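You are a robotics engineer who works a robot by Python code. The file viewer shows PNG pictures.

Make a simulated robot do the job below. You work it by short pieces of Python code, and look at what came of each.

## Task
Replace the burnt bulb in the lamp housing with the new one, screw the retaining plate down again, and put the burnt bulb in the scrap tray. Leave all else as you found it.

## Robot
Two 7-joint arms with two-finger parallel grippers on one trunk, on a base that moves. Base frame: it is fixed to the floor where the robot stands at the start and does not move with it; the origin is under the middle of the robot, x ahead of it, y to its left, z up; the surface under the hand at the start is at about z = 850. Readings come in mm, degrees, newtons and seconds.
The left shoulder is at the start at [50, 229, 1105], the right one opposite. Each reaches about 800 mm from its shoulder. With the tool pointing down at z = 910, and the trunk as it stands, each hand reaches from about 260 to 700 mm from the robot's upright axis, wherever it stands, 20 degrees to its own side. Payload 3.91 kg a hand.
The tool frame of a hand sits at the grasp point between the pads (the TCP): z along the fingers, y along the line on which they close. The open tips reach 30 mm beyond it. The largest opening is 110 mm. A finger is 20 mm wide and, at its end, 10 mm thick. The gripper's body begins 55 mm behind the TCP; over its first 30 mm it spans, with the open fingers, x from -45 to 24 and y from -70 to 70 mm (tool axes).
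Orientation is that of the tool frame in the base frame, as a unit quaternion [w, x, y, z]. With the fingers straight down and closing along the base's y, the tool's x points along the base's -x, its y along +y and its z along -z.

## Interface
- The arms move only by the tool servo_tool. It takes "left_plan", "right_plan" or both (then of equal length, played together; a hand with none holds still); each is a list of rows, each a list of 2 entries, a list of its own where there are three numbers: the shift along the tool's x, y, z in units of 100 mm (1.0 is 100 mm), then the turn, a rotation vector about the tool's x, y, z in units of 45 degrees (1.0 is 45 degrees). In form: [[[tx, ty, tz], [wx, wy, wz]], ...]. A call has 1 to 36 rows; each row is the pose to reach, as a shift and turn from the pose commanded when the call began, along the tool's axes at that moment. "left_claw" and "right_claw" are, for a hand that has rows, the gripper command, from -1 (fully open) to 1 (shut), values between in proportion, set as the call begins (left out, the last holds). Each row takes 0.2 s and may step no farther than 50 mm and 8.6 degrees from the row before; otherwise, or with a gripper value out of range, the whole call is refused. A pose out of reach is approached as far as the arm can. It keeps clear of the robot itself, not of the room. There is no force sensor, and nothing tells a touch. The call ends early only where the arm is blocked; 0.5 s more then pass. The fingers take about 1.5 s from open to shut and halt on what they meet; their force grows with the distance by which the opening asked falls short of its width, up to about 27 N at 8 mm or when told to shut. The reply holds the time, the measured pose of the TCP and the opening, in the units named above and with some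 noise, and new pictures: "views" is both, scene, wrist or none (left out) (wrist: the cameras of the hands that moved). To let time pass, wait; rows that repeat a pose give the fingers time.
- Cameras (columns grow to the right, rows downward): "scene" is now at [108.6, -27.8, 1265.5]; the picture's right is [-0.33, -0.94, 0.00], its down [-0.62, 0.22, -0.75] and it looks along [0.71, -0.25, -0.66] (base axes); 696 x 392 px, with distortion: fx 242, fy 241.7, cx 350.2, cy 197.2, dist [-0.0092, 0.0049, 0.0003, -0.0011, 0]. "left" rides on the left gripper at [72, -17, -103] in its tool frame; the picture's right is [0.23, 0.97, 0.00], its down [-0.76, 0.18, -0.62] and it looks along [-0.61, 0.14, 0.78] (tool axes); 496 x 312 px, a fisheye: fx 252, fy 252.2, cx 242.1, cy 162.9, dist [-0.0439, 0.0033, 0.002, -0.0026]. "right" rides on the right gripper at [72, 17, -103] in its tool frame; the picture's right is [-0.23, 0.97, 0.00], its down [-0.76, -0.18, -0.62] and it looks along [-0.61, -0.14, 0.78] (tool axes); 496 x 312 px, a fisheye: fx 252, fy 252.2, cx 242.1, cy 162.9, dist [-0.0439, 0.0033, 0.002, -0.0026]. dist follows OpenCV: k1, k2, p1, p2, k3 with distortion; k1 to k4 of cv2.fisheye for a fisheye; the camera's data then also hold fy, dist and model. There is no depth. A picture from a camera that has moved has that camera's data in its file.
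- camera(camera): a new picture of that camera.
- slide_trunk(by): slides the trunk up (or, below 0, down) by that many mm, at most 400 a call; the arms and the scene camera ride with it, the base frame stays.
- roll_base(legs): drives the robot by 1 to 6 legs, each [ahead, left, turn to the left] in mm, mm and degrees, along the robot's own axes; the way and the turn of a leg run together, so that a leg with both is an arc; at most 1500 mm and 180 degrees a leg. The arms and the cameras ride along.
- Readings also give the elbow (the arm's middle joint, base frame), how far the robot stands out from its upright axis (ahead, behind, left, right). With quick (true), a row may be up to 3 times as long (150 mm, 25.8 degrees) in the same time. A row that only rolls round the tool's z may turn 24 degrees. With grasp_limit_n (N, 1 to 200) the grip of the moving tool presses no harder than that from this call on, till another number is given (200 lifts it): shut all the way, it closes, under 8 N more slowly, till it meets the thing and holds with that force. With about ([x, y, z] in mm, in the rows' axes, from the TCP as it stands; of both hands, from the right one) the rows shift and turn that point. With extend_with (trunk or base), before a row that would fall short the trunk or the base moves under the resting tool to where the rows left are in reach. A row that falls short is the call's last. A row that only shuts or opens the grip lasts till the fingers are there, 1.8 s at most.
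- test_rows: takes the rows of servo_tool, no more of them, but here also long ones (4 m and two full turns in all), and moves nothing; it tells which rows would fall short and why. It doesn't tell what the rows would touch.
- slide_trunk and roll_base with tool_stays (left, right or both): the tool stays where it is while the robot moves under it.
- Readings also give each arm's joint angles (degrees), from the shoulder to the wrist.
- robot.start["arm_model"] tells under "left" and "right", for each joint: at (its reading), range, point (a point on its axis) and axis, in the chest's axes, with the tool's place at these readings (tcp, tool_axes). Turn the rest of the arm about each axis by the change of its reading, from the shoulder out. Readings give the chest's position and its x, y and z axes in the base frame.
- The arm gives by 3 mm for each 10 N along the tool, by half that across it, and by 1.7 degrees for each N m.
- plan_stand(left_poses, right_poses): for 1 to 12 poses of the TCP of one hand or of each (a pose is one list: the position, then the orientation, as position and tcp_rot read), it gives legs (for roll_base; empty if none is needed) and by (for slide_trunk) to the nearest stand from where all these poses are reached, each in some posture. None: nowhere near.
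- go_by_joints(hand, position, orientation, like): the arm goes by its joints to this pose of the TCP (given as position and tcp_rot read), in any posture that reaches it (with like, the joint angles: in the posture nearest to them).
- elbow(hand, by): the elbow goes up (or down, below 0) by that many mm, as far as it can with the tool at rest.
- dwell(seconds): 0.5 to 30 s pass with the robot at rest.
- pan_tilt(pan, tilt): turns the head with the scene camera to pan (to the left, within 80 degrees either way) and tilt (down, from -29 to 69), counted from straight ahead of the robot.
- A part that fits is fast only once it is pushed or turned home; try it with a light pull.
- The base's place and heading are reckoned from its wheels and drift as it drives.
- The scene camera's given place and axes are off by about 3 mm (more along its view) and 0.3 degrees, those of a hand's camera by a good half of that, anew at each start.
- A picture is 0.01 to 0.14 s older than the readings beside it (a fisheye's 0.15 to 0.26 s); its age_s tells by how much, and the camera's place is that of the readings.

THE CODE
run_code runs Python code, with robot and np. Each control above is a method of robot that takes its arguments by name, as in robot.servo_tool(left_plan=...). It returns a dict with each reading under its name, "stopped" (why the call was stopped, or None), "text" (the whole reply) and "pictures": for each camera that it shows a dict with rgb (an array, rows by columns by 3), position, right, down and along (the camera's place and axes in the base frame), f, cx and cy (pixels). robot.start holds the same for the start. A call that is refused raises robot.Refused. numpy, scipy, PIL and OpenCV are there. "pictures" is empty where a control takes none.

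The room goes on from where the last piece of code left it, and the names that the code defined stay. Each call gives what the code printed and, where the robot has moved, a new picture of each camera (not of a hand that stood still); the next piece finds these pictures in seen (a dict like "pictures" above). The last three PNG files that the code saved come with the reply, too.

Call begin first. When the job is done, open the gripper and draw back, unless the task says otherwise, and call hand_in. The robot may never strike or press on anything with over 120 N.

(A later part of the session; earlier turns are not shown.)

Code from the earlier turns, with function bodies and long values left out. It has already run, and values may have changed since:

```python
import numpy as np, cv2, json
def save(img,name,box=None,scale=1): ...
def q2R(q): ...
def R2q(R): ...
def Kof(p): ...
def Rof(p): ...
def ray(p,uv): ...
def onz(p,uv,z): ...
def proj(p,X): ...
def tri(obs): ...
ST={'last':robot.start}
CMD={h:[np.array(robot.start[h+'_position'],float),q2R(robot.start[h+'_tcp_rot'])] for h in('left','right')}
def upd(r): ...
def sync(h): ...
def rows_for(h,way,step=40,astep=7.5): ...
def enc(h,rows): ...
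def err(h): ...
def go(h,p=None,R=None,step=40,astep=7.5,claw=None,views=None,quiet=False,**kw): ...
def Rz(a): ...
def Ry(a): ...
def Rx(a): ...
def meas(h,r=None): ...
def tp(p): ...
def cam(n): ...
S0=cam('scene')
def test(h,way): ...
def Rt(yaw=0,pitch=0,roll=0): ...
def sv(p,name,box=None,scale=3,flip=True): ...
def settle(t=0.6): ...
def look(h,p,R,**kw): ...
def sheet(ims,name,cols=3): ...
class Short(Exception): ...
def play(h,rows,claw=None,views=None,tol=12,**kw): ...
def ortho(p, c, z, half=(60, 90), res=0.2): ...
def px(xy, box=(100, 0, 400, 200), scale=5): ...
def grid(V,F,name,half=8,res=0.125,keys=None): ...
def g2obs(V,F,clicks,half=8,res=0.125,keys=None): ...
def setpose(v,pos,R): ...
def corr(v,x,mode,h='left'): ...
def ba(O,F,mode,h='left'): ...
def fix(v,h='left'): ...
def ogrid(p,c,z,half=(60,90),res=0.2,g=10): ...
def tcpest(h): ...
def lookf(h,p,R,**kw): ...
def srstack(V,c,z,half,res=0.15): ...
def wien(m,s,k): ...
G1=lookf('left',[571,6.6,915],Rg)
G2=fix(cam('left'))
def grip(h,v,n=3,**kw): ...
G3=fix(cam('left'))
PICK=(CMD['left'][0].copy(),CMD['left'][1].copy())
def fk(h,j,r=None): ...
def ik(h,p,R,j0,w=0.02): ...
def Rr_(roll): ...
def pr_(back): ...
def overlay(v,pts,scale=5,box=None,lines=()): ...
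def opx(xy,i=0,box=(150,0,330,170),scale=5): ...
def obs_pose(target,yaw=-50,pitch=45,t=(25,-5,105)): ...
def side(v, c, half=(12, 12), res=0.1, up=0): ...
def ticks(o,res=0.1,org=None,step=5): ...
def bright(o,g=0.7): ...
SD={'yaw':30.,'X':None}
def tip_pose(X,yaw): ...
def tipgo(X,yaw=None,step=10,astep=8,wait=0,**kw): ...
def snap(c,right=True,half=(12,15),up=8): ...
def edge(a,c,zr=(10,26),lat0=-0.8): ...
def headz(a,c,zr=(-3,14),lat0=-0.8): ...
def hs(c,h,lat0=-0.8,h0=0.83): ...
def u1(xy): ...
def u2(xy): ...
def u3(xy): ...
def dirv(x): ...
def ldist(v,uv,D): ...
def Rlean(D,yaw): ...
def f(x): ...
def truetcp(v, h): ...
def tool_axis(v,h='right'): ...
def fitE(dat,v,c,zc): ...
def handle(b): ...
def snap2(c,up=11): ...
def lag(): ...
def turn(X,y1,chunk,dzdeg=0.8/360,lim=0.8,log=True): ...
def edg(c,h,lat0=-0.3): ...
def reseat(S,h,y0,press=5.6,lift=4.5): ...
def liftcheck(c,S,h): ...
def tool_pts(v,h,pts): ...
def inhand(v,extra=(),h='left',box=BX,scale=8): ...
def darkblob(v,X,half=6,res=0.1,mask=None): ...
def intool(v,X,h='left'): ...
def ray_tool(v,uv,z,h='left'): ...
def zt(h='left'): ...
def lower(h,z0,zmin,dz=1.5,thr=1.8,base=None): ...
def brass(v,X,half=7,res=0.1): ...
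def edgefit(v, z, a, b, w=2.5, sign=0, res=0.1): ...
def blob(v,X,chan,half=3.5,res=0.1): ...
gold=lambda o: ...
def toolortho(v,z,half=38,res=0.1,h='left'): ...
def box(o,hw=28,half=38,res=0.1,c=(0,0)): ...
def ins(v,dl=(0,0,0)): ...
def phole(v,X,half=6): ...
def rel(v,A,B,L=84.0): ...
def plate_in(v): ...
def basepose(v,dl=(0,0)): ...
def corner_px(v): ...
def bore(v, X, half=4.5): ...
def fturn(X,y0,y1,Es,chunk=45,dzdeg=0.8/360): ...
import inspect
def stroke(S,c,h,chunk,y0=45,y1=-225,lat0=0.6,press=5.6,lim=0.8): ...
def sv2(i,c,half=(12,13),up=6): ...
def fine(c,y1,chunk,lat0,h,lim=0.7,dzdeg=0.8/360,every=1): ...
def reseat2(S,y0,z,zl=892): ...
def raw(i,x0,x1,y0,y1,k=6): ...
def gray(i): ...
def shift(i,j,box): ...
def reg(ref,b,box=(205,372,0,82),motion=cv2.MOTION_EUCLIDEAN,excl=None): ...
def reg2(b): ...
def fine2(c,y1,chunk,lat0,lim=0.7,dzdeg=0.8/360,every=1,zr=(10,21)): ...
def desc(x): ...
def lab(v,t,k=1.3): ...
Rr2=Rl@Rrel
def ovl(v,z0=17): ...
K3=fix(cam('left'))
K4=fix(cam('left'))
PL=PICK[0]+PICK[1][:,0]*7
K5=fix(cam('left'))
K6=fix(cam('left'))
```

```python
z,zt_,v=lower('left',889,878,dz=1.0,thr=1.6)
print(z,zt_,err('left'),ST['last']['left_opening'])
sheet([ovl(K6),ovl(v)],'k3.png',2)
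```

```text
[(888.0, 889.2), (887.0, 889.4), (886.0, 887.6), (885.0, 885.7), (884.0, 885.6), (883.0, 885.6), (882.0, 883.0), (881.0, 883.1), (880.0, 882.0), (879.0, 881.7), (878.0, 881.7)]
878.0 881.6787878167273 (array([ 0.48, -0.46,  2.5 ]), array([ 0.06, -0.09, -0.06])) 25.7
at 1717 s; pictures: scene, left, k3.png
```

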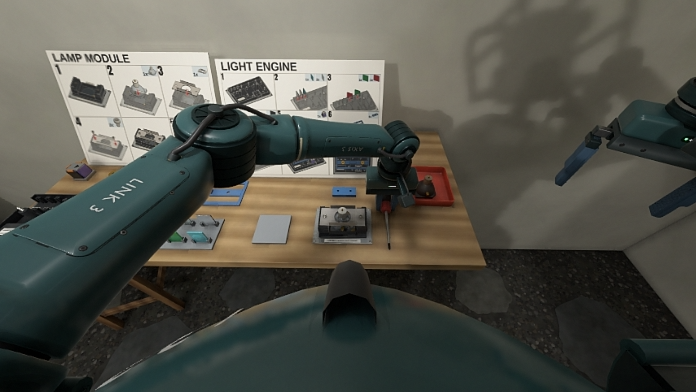

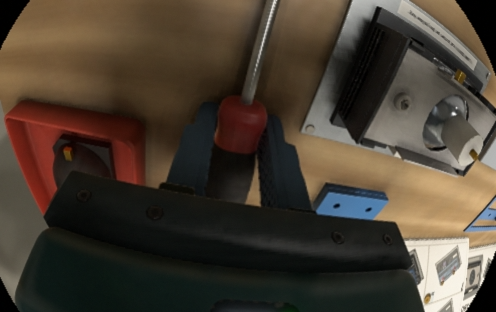

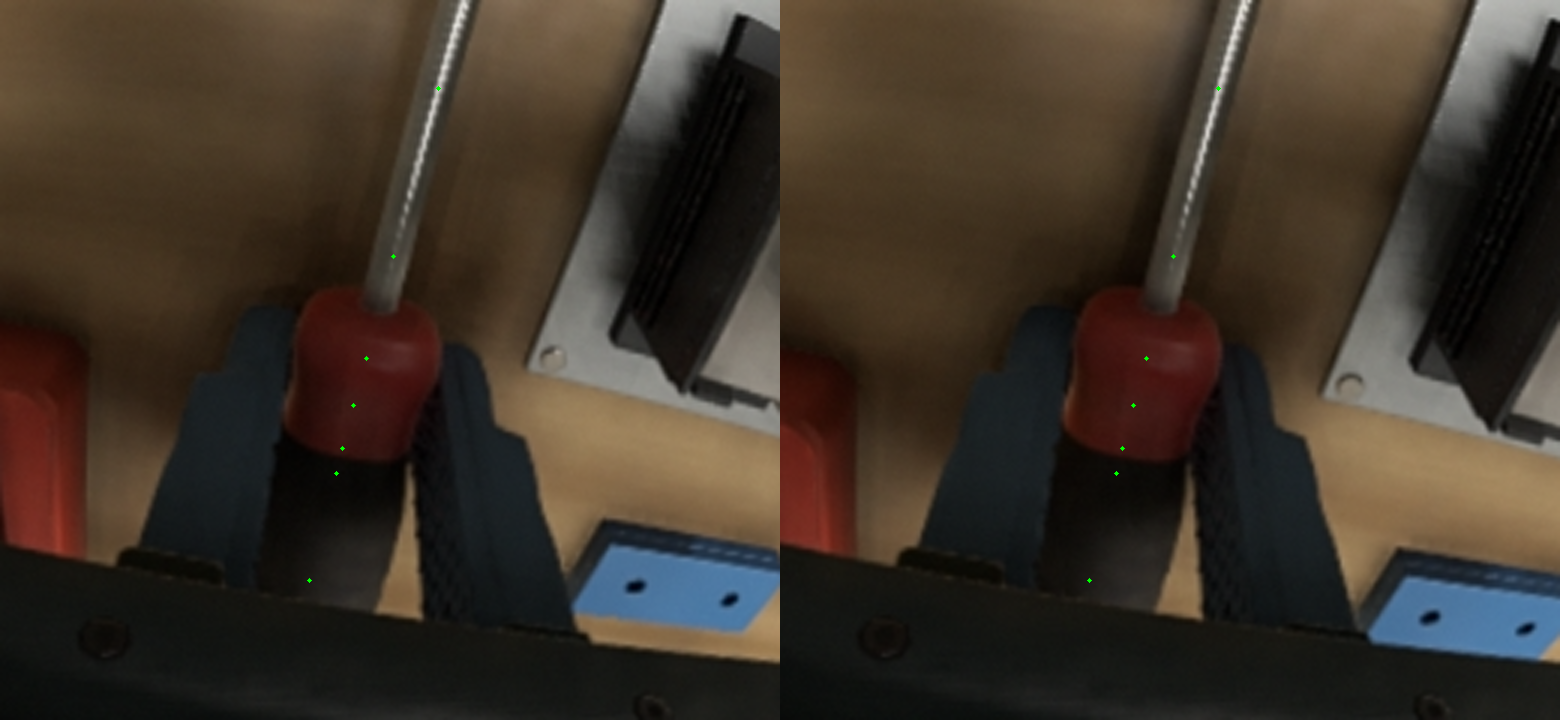

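```python
p=CMD['left'][0].copy();p[2]=881.2
go('left',p,step=2)
grip('left',0.42,5)
grip('left',0.1,4);settle()
K7=fix(cam('left'))
p[2]=925;go('left',p.copy(),step=8);settle();K8=fix(cam('left'))
p[2]=1000;go('left',p.copy(),step=20);settle()
sheet([lab(K7,'open',1.6),lab(G2,'before',1.6),lab(K8,'up',1.6),lab(G1,'before',1.6)],'k3.png',2)
```

```text
left at [565.36   5.73 880.9 ] err [ 0.35 -0.41 -0.3 ] [ 0.06 -0.09 -0.06] open 25.7 j [83.5, -8.5, -107.6, 58.6, -89.6, 71.5, -112.8]
left opening 31.7
left opening 49.6
left at [564.84   7.13 926.8 ] err [-0.17  1.    1.8 ] [ 0.08 -0.2  -0.17] open 49.6 j [88.3, -6.8, -104.9, 62.8, -87.5, 75.2, -111.3]
left at [ 563.3     6.67 1002.4 ] err [-1.7   0.54  2.4 ] [ 0.19 -0.18 -0.06] open 49.6 j [95.5, -5.4, -100.0, 65.5, -83.3, 81.9, -111.1]
at 1725 s; pictures: scene, left, k3.png
```

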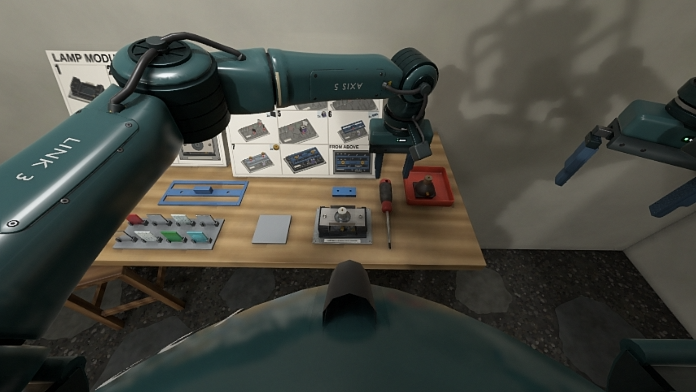

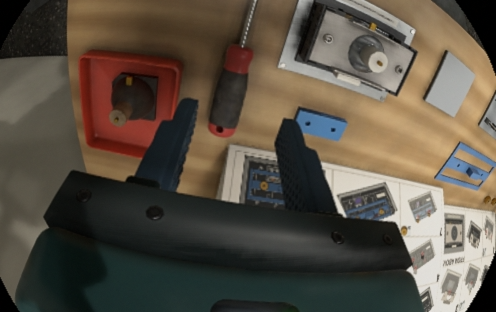

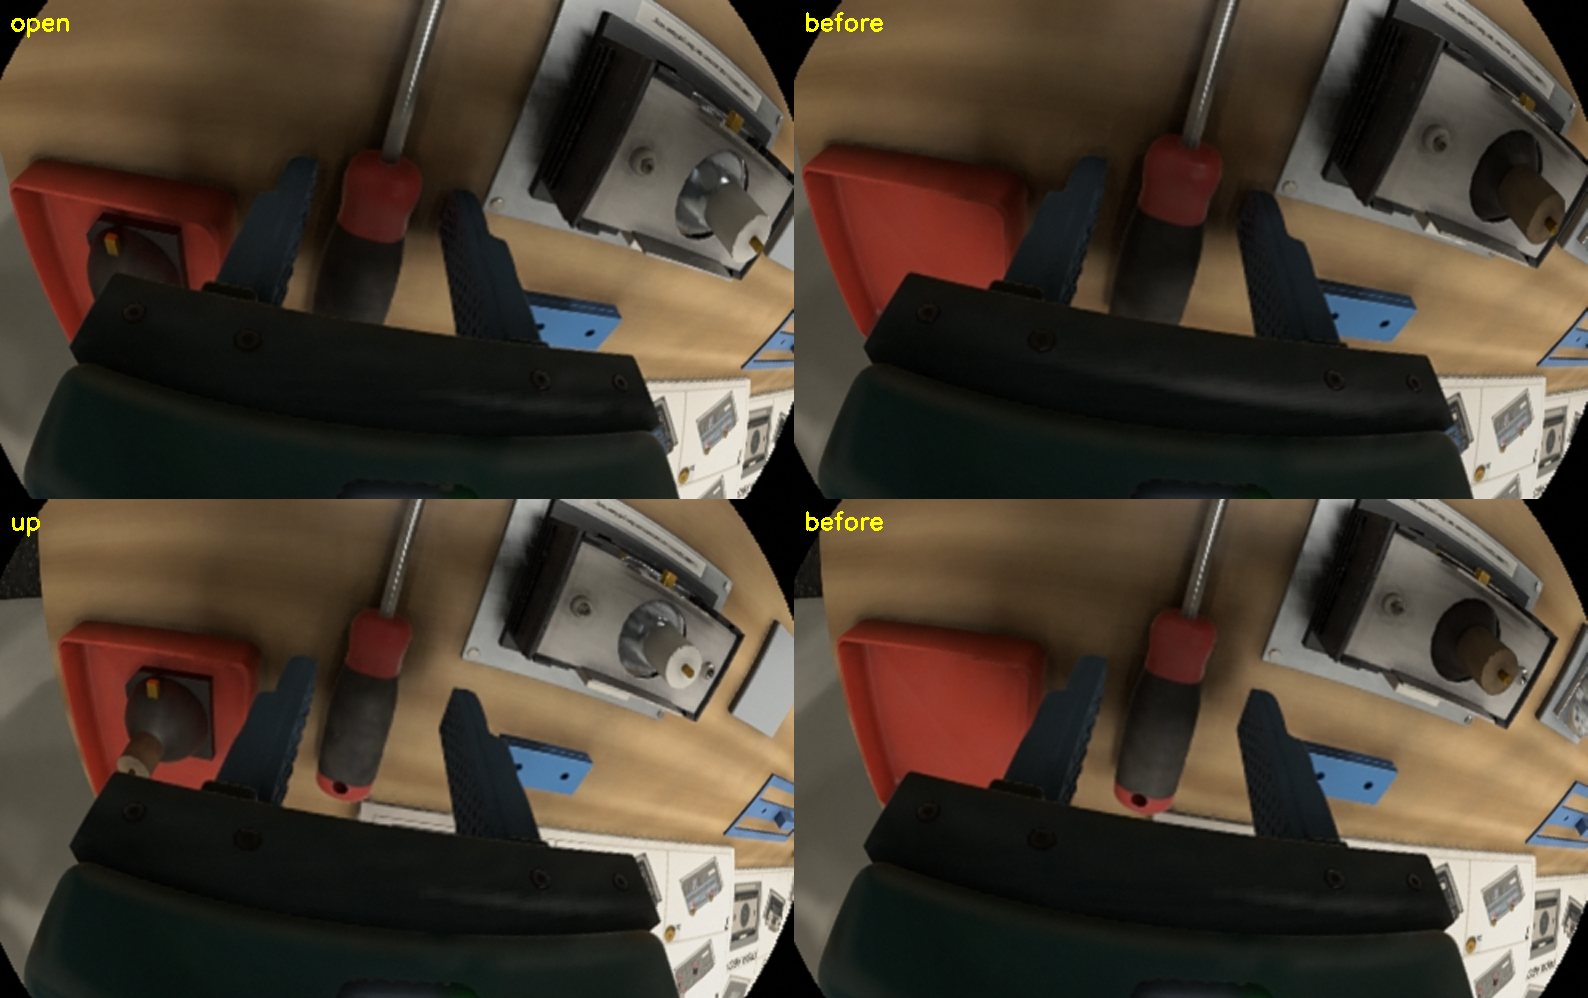

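```python
Z1=lookf('left',[560,114,985],Rt(0,0))
p,R=obs_pose([514,114,886],yaw=-10,pitch=50,t=(35,-5,95))
print(p,ik('left',p,R,np.array(ST['last']['left_joint angles'])))
o1=bright(cv2.resize(Z1['rgb'][0:130,150:350],None,fx=4.5,fy=4.5,interpolation=cv2.INTER_CUBIC))
p,R=obs_pose([514,114,888],yaw=-35,pitch=45,t=(15,-5,105))
go('left',[500,140,1010],Rt(-20,25),claw=-1)
Z2=lookf('left',p,R)
o2=bright(cv2.resize(Z2['rgb'][0:130,150:350],None,fx=4.5,fy=4.5,interpolation=cv2.INTER_CUBIC))
sheet([o1,o2],'k3.png',2)
go('left',[450,230,1060],Rt(-20,20))
go('left',[380,400,1100],Rt(0,0))
```

```text
at [558.81 114.57 988.3 ] err [-1.19  0.57  3.3 ] [ 0.02 -0.11 -0.11] [96.5, 13.6, -103.0, 83.5, -82.5, 79.5, -111.6]
[465.36 127.65 973.88] (array([  87.67,   21.14, -112.23,  132.53, -155.63,   90.64,  -69.36]), np.float64(0.017263876527877767), array([ 422.21,  423.49, 1180.75]))
left at [ 501.84  138.94 1009.3 ] err [ 1.84 -1.06 -0.7 ] [ 0.19 -0.21  0.06] open 110.1 j [102.9, 28.2, -107.0, 120.1, -110.8, 68.0, -102.4]
at [464.6  155.61 974.  ] err [-0.14  1.01  1.15] [-0.22  0.05  0.24] [92.3, 40.9, -115.1, 136.4, -153.6, 58.5, -96.6]
left at [ 449.98  229.33 1060.1 ] err [-0.02 -0.67  0.1 ] [-0.25  0.01  0.1 ] open 110.1 j [115.8, 47.2, -108.5, 133.9, -95.4, 70.2, -112.3]
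left at [ 381.52  397.94 1101.6 ] err [ 1.52 -2.06  1.6 ] [-0.   -0.   -0.11] open 110.1 j [126.0, 79.0, -107.3, 133.2, -72.7, 98.5, -125.6]
at 1733 s; pictures: scene, left, k3.png
```

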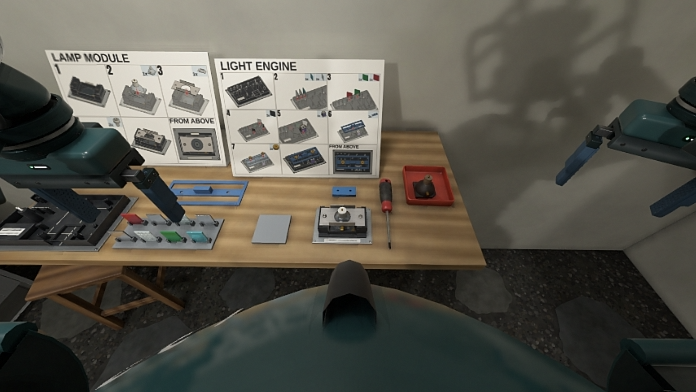

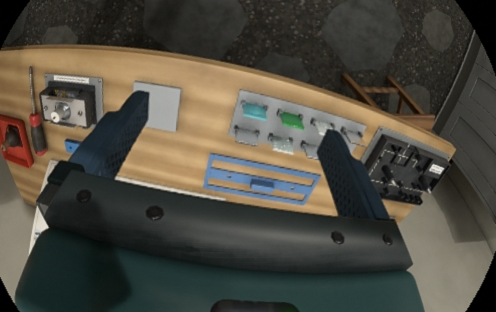

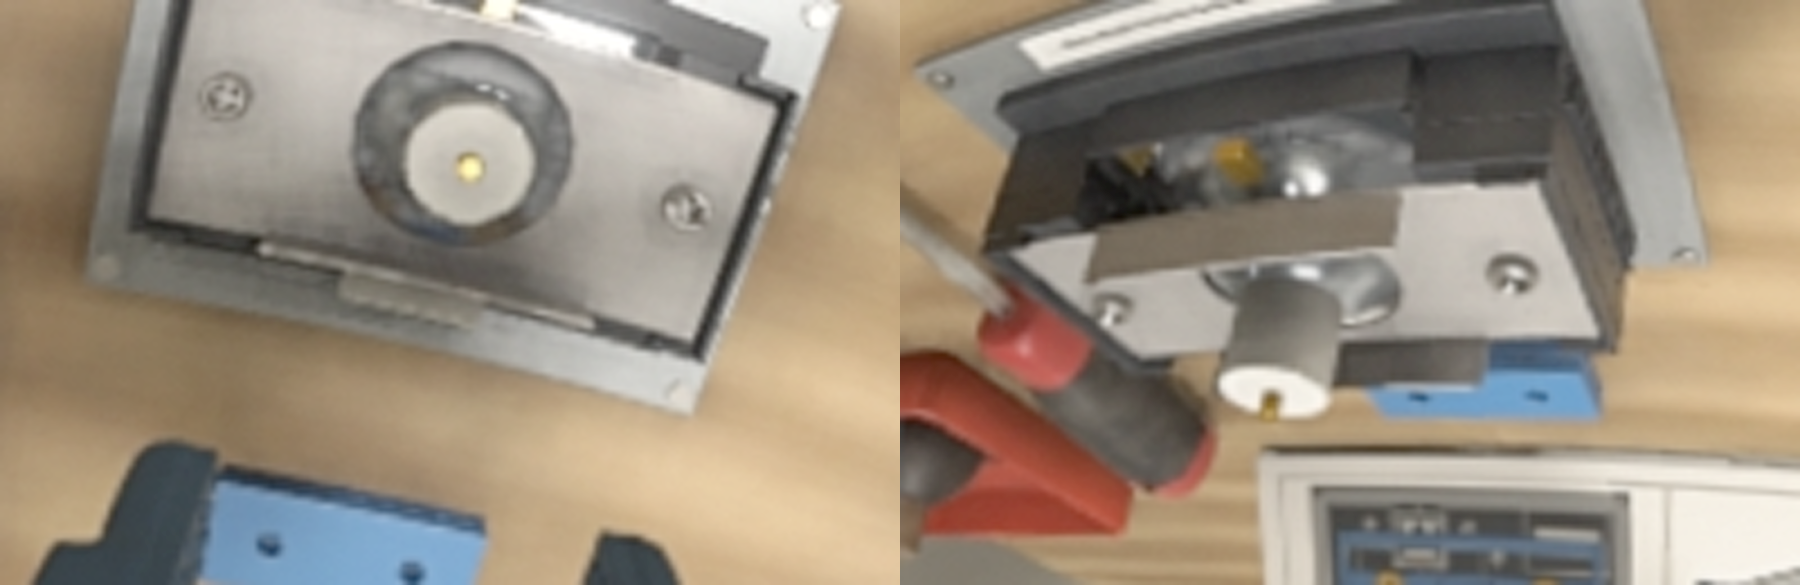

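```python
go('left',[300,440,1120],Rt(10,0))
robot.dwell(seconds=2)
sN=cam('scene')
def top(v,z=858):
    us=np.arange(780,400,-0.7);vs_=np.arange(950,-200,-0.7);Vg,Ug=np.meshgrid(vs_,us)
    X=np.stack([Ug.ravel(),Vg.ravel(),np.full(Ug.size,z)],1);uv=proj(v,X).reshape(Ug.shape+(2,)).astype(np.float32)
    return cv2.remap(v['rgb'],uv[...,0],uv[...,1],cv2.INTER_CUBIC)
sheet([top(S0),top(sN)],'k3.png',1)
print(ST['last']['left_opening'],ST['last']['right_opening'])
```

```text
left at [ 300.38  440.53 1120.4 ] err [0.38 0.53 0.4 ] [-0.08 -0.14 -0.27] open 110.1 j [131.6, 97.5, -98.4, 142.2, -65.8, 113.5, -120.1]
110.1 109.7
at 1736 s; pictures: scene, left, k3.png
```

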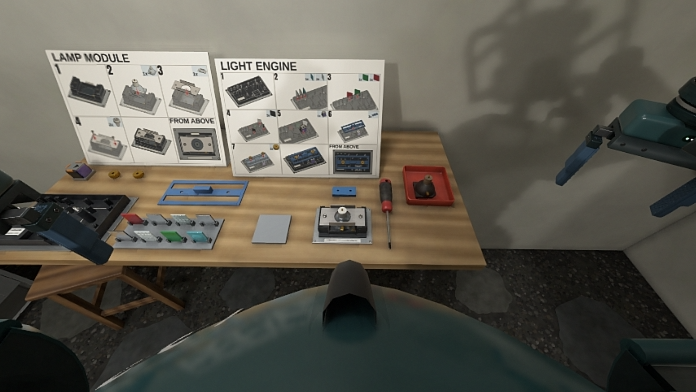

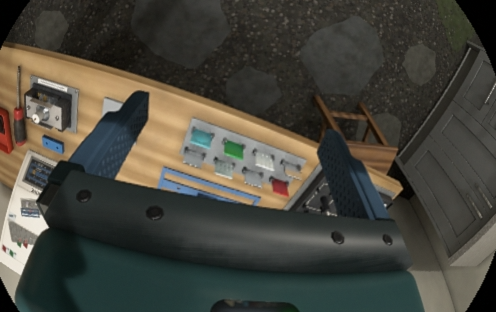

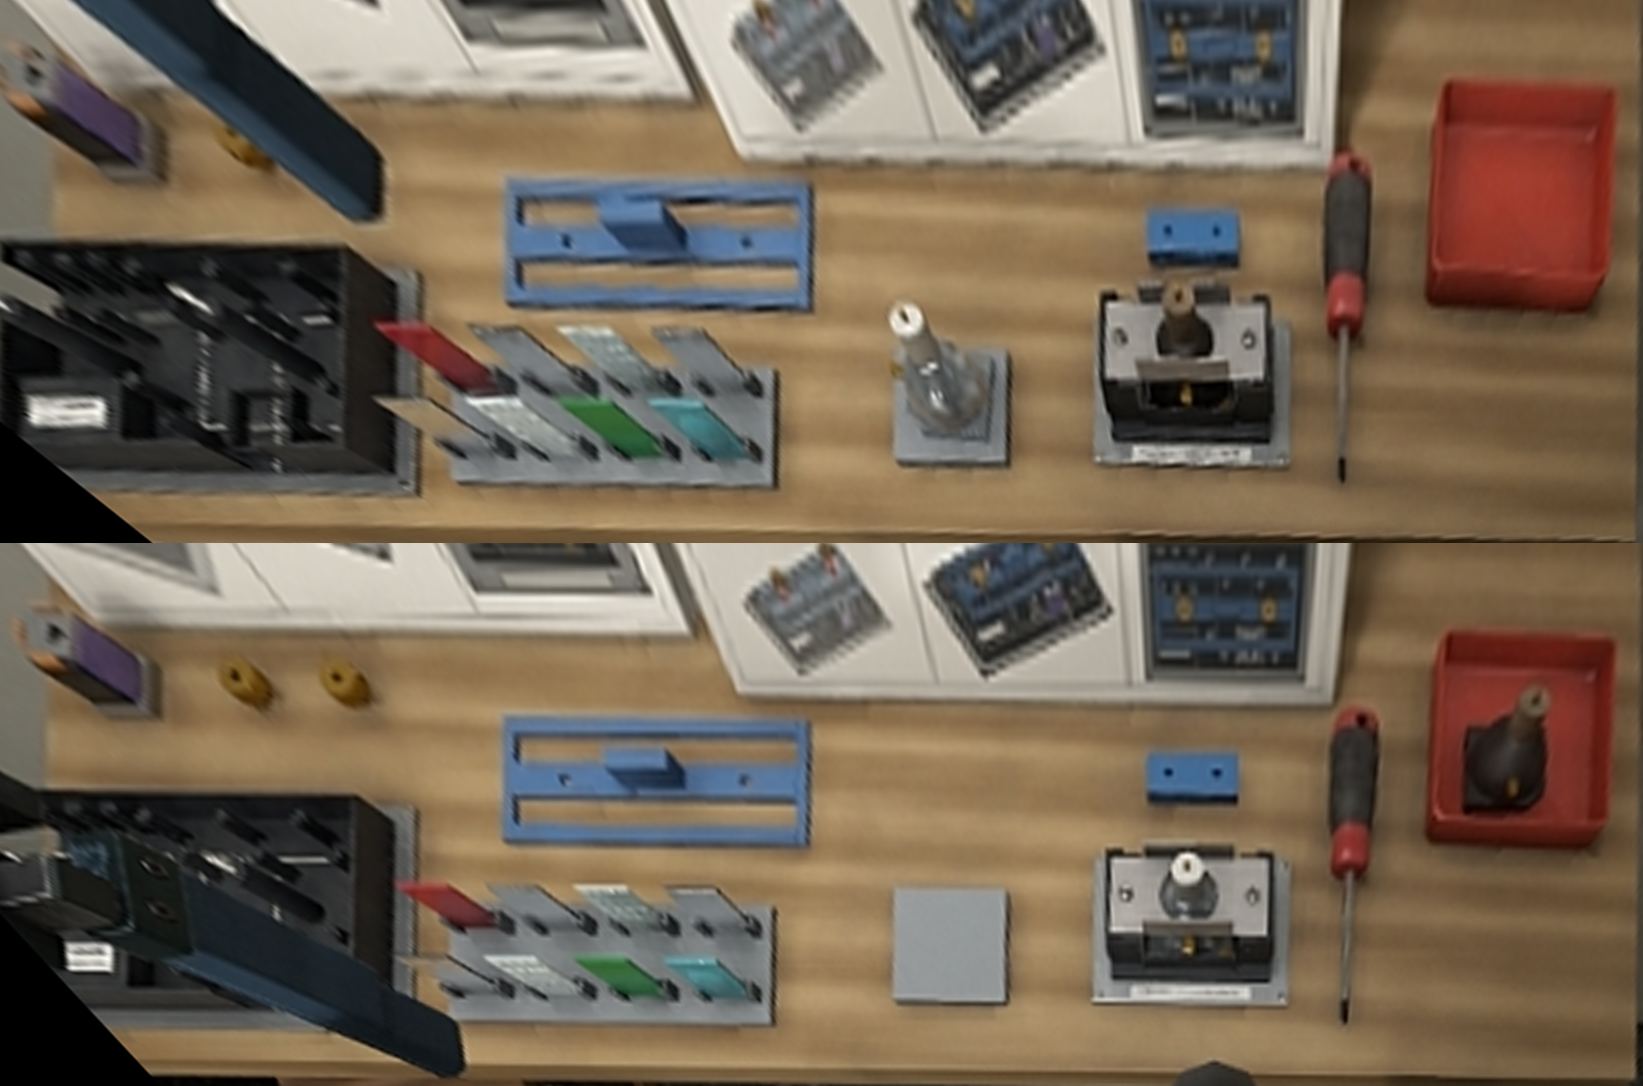

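Request:
hand_in()

```text
Handed in.
```

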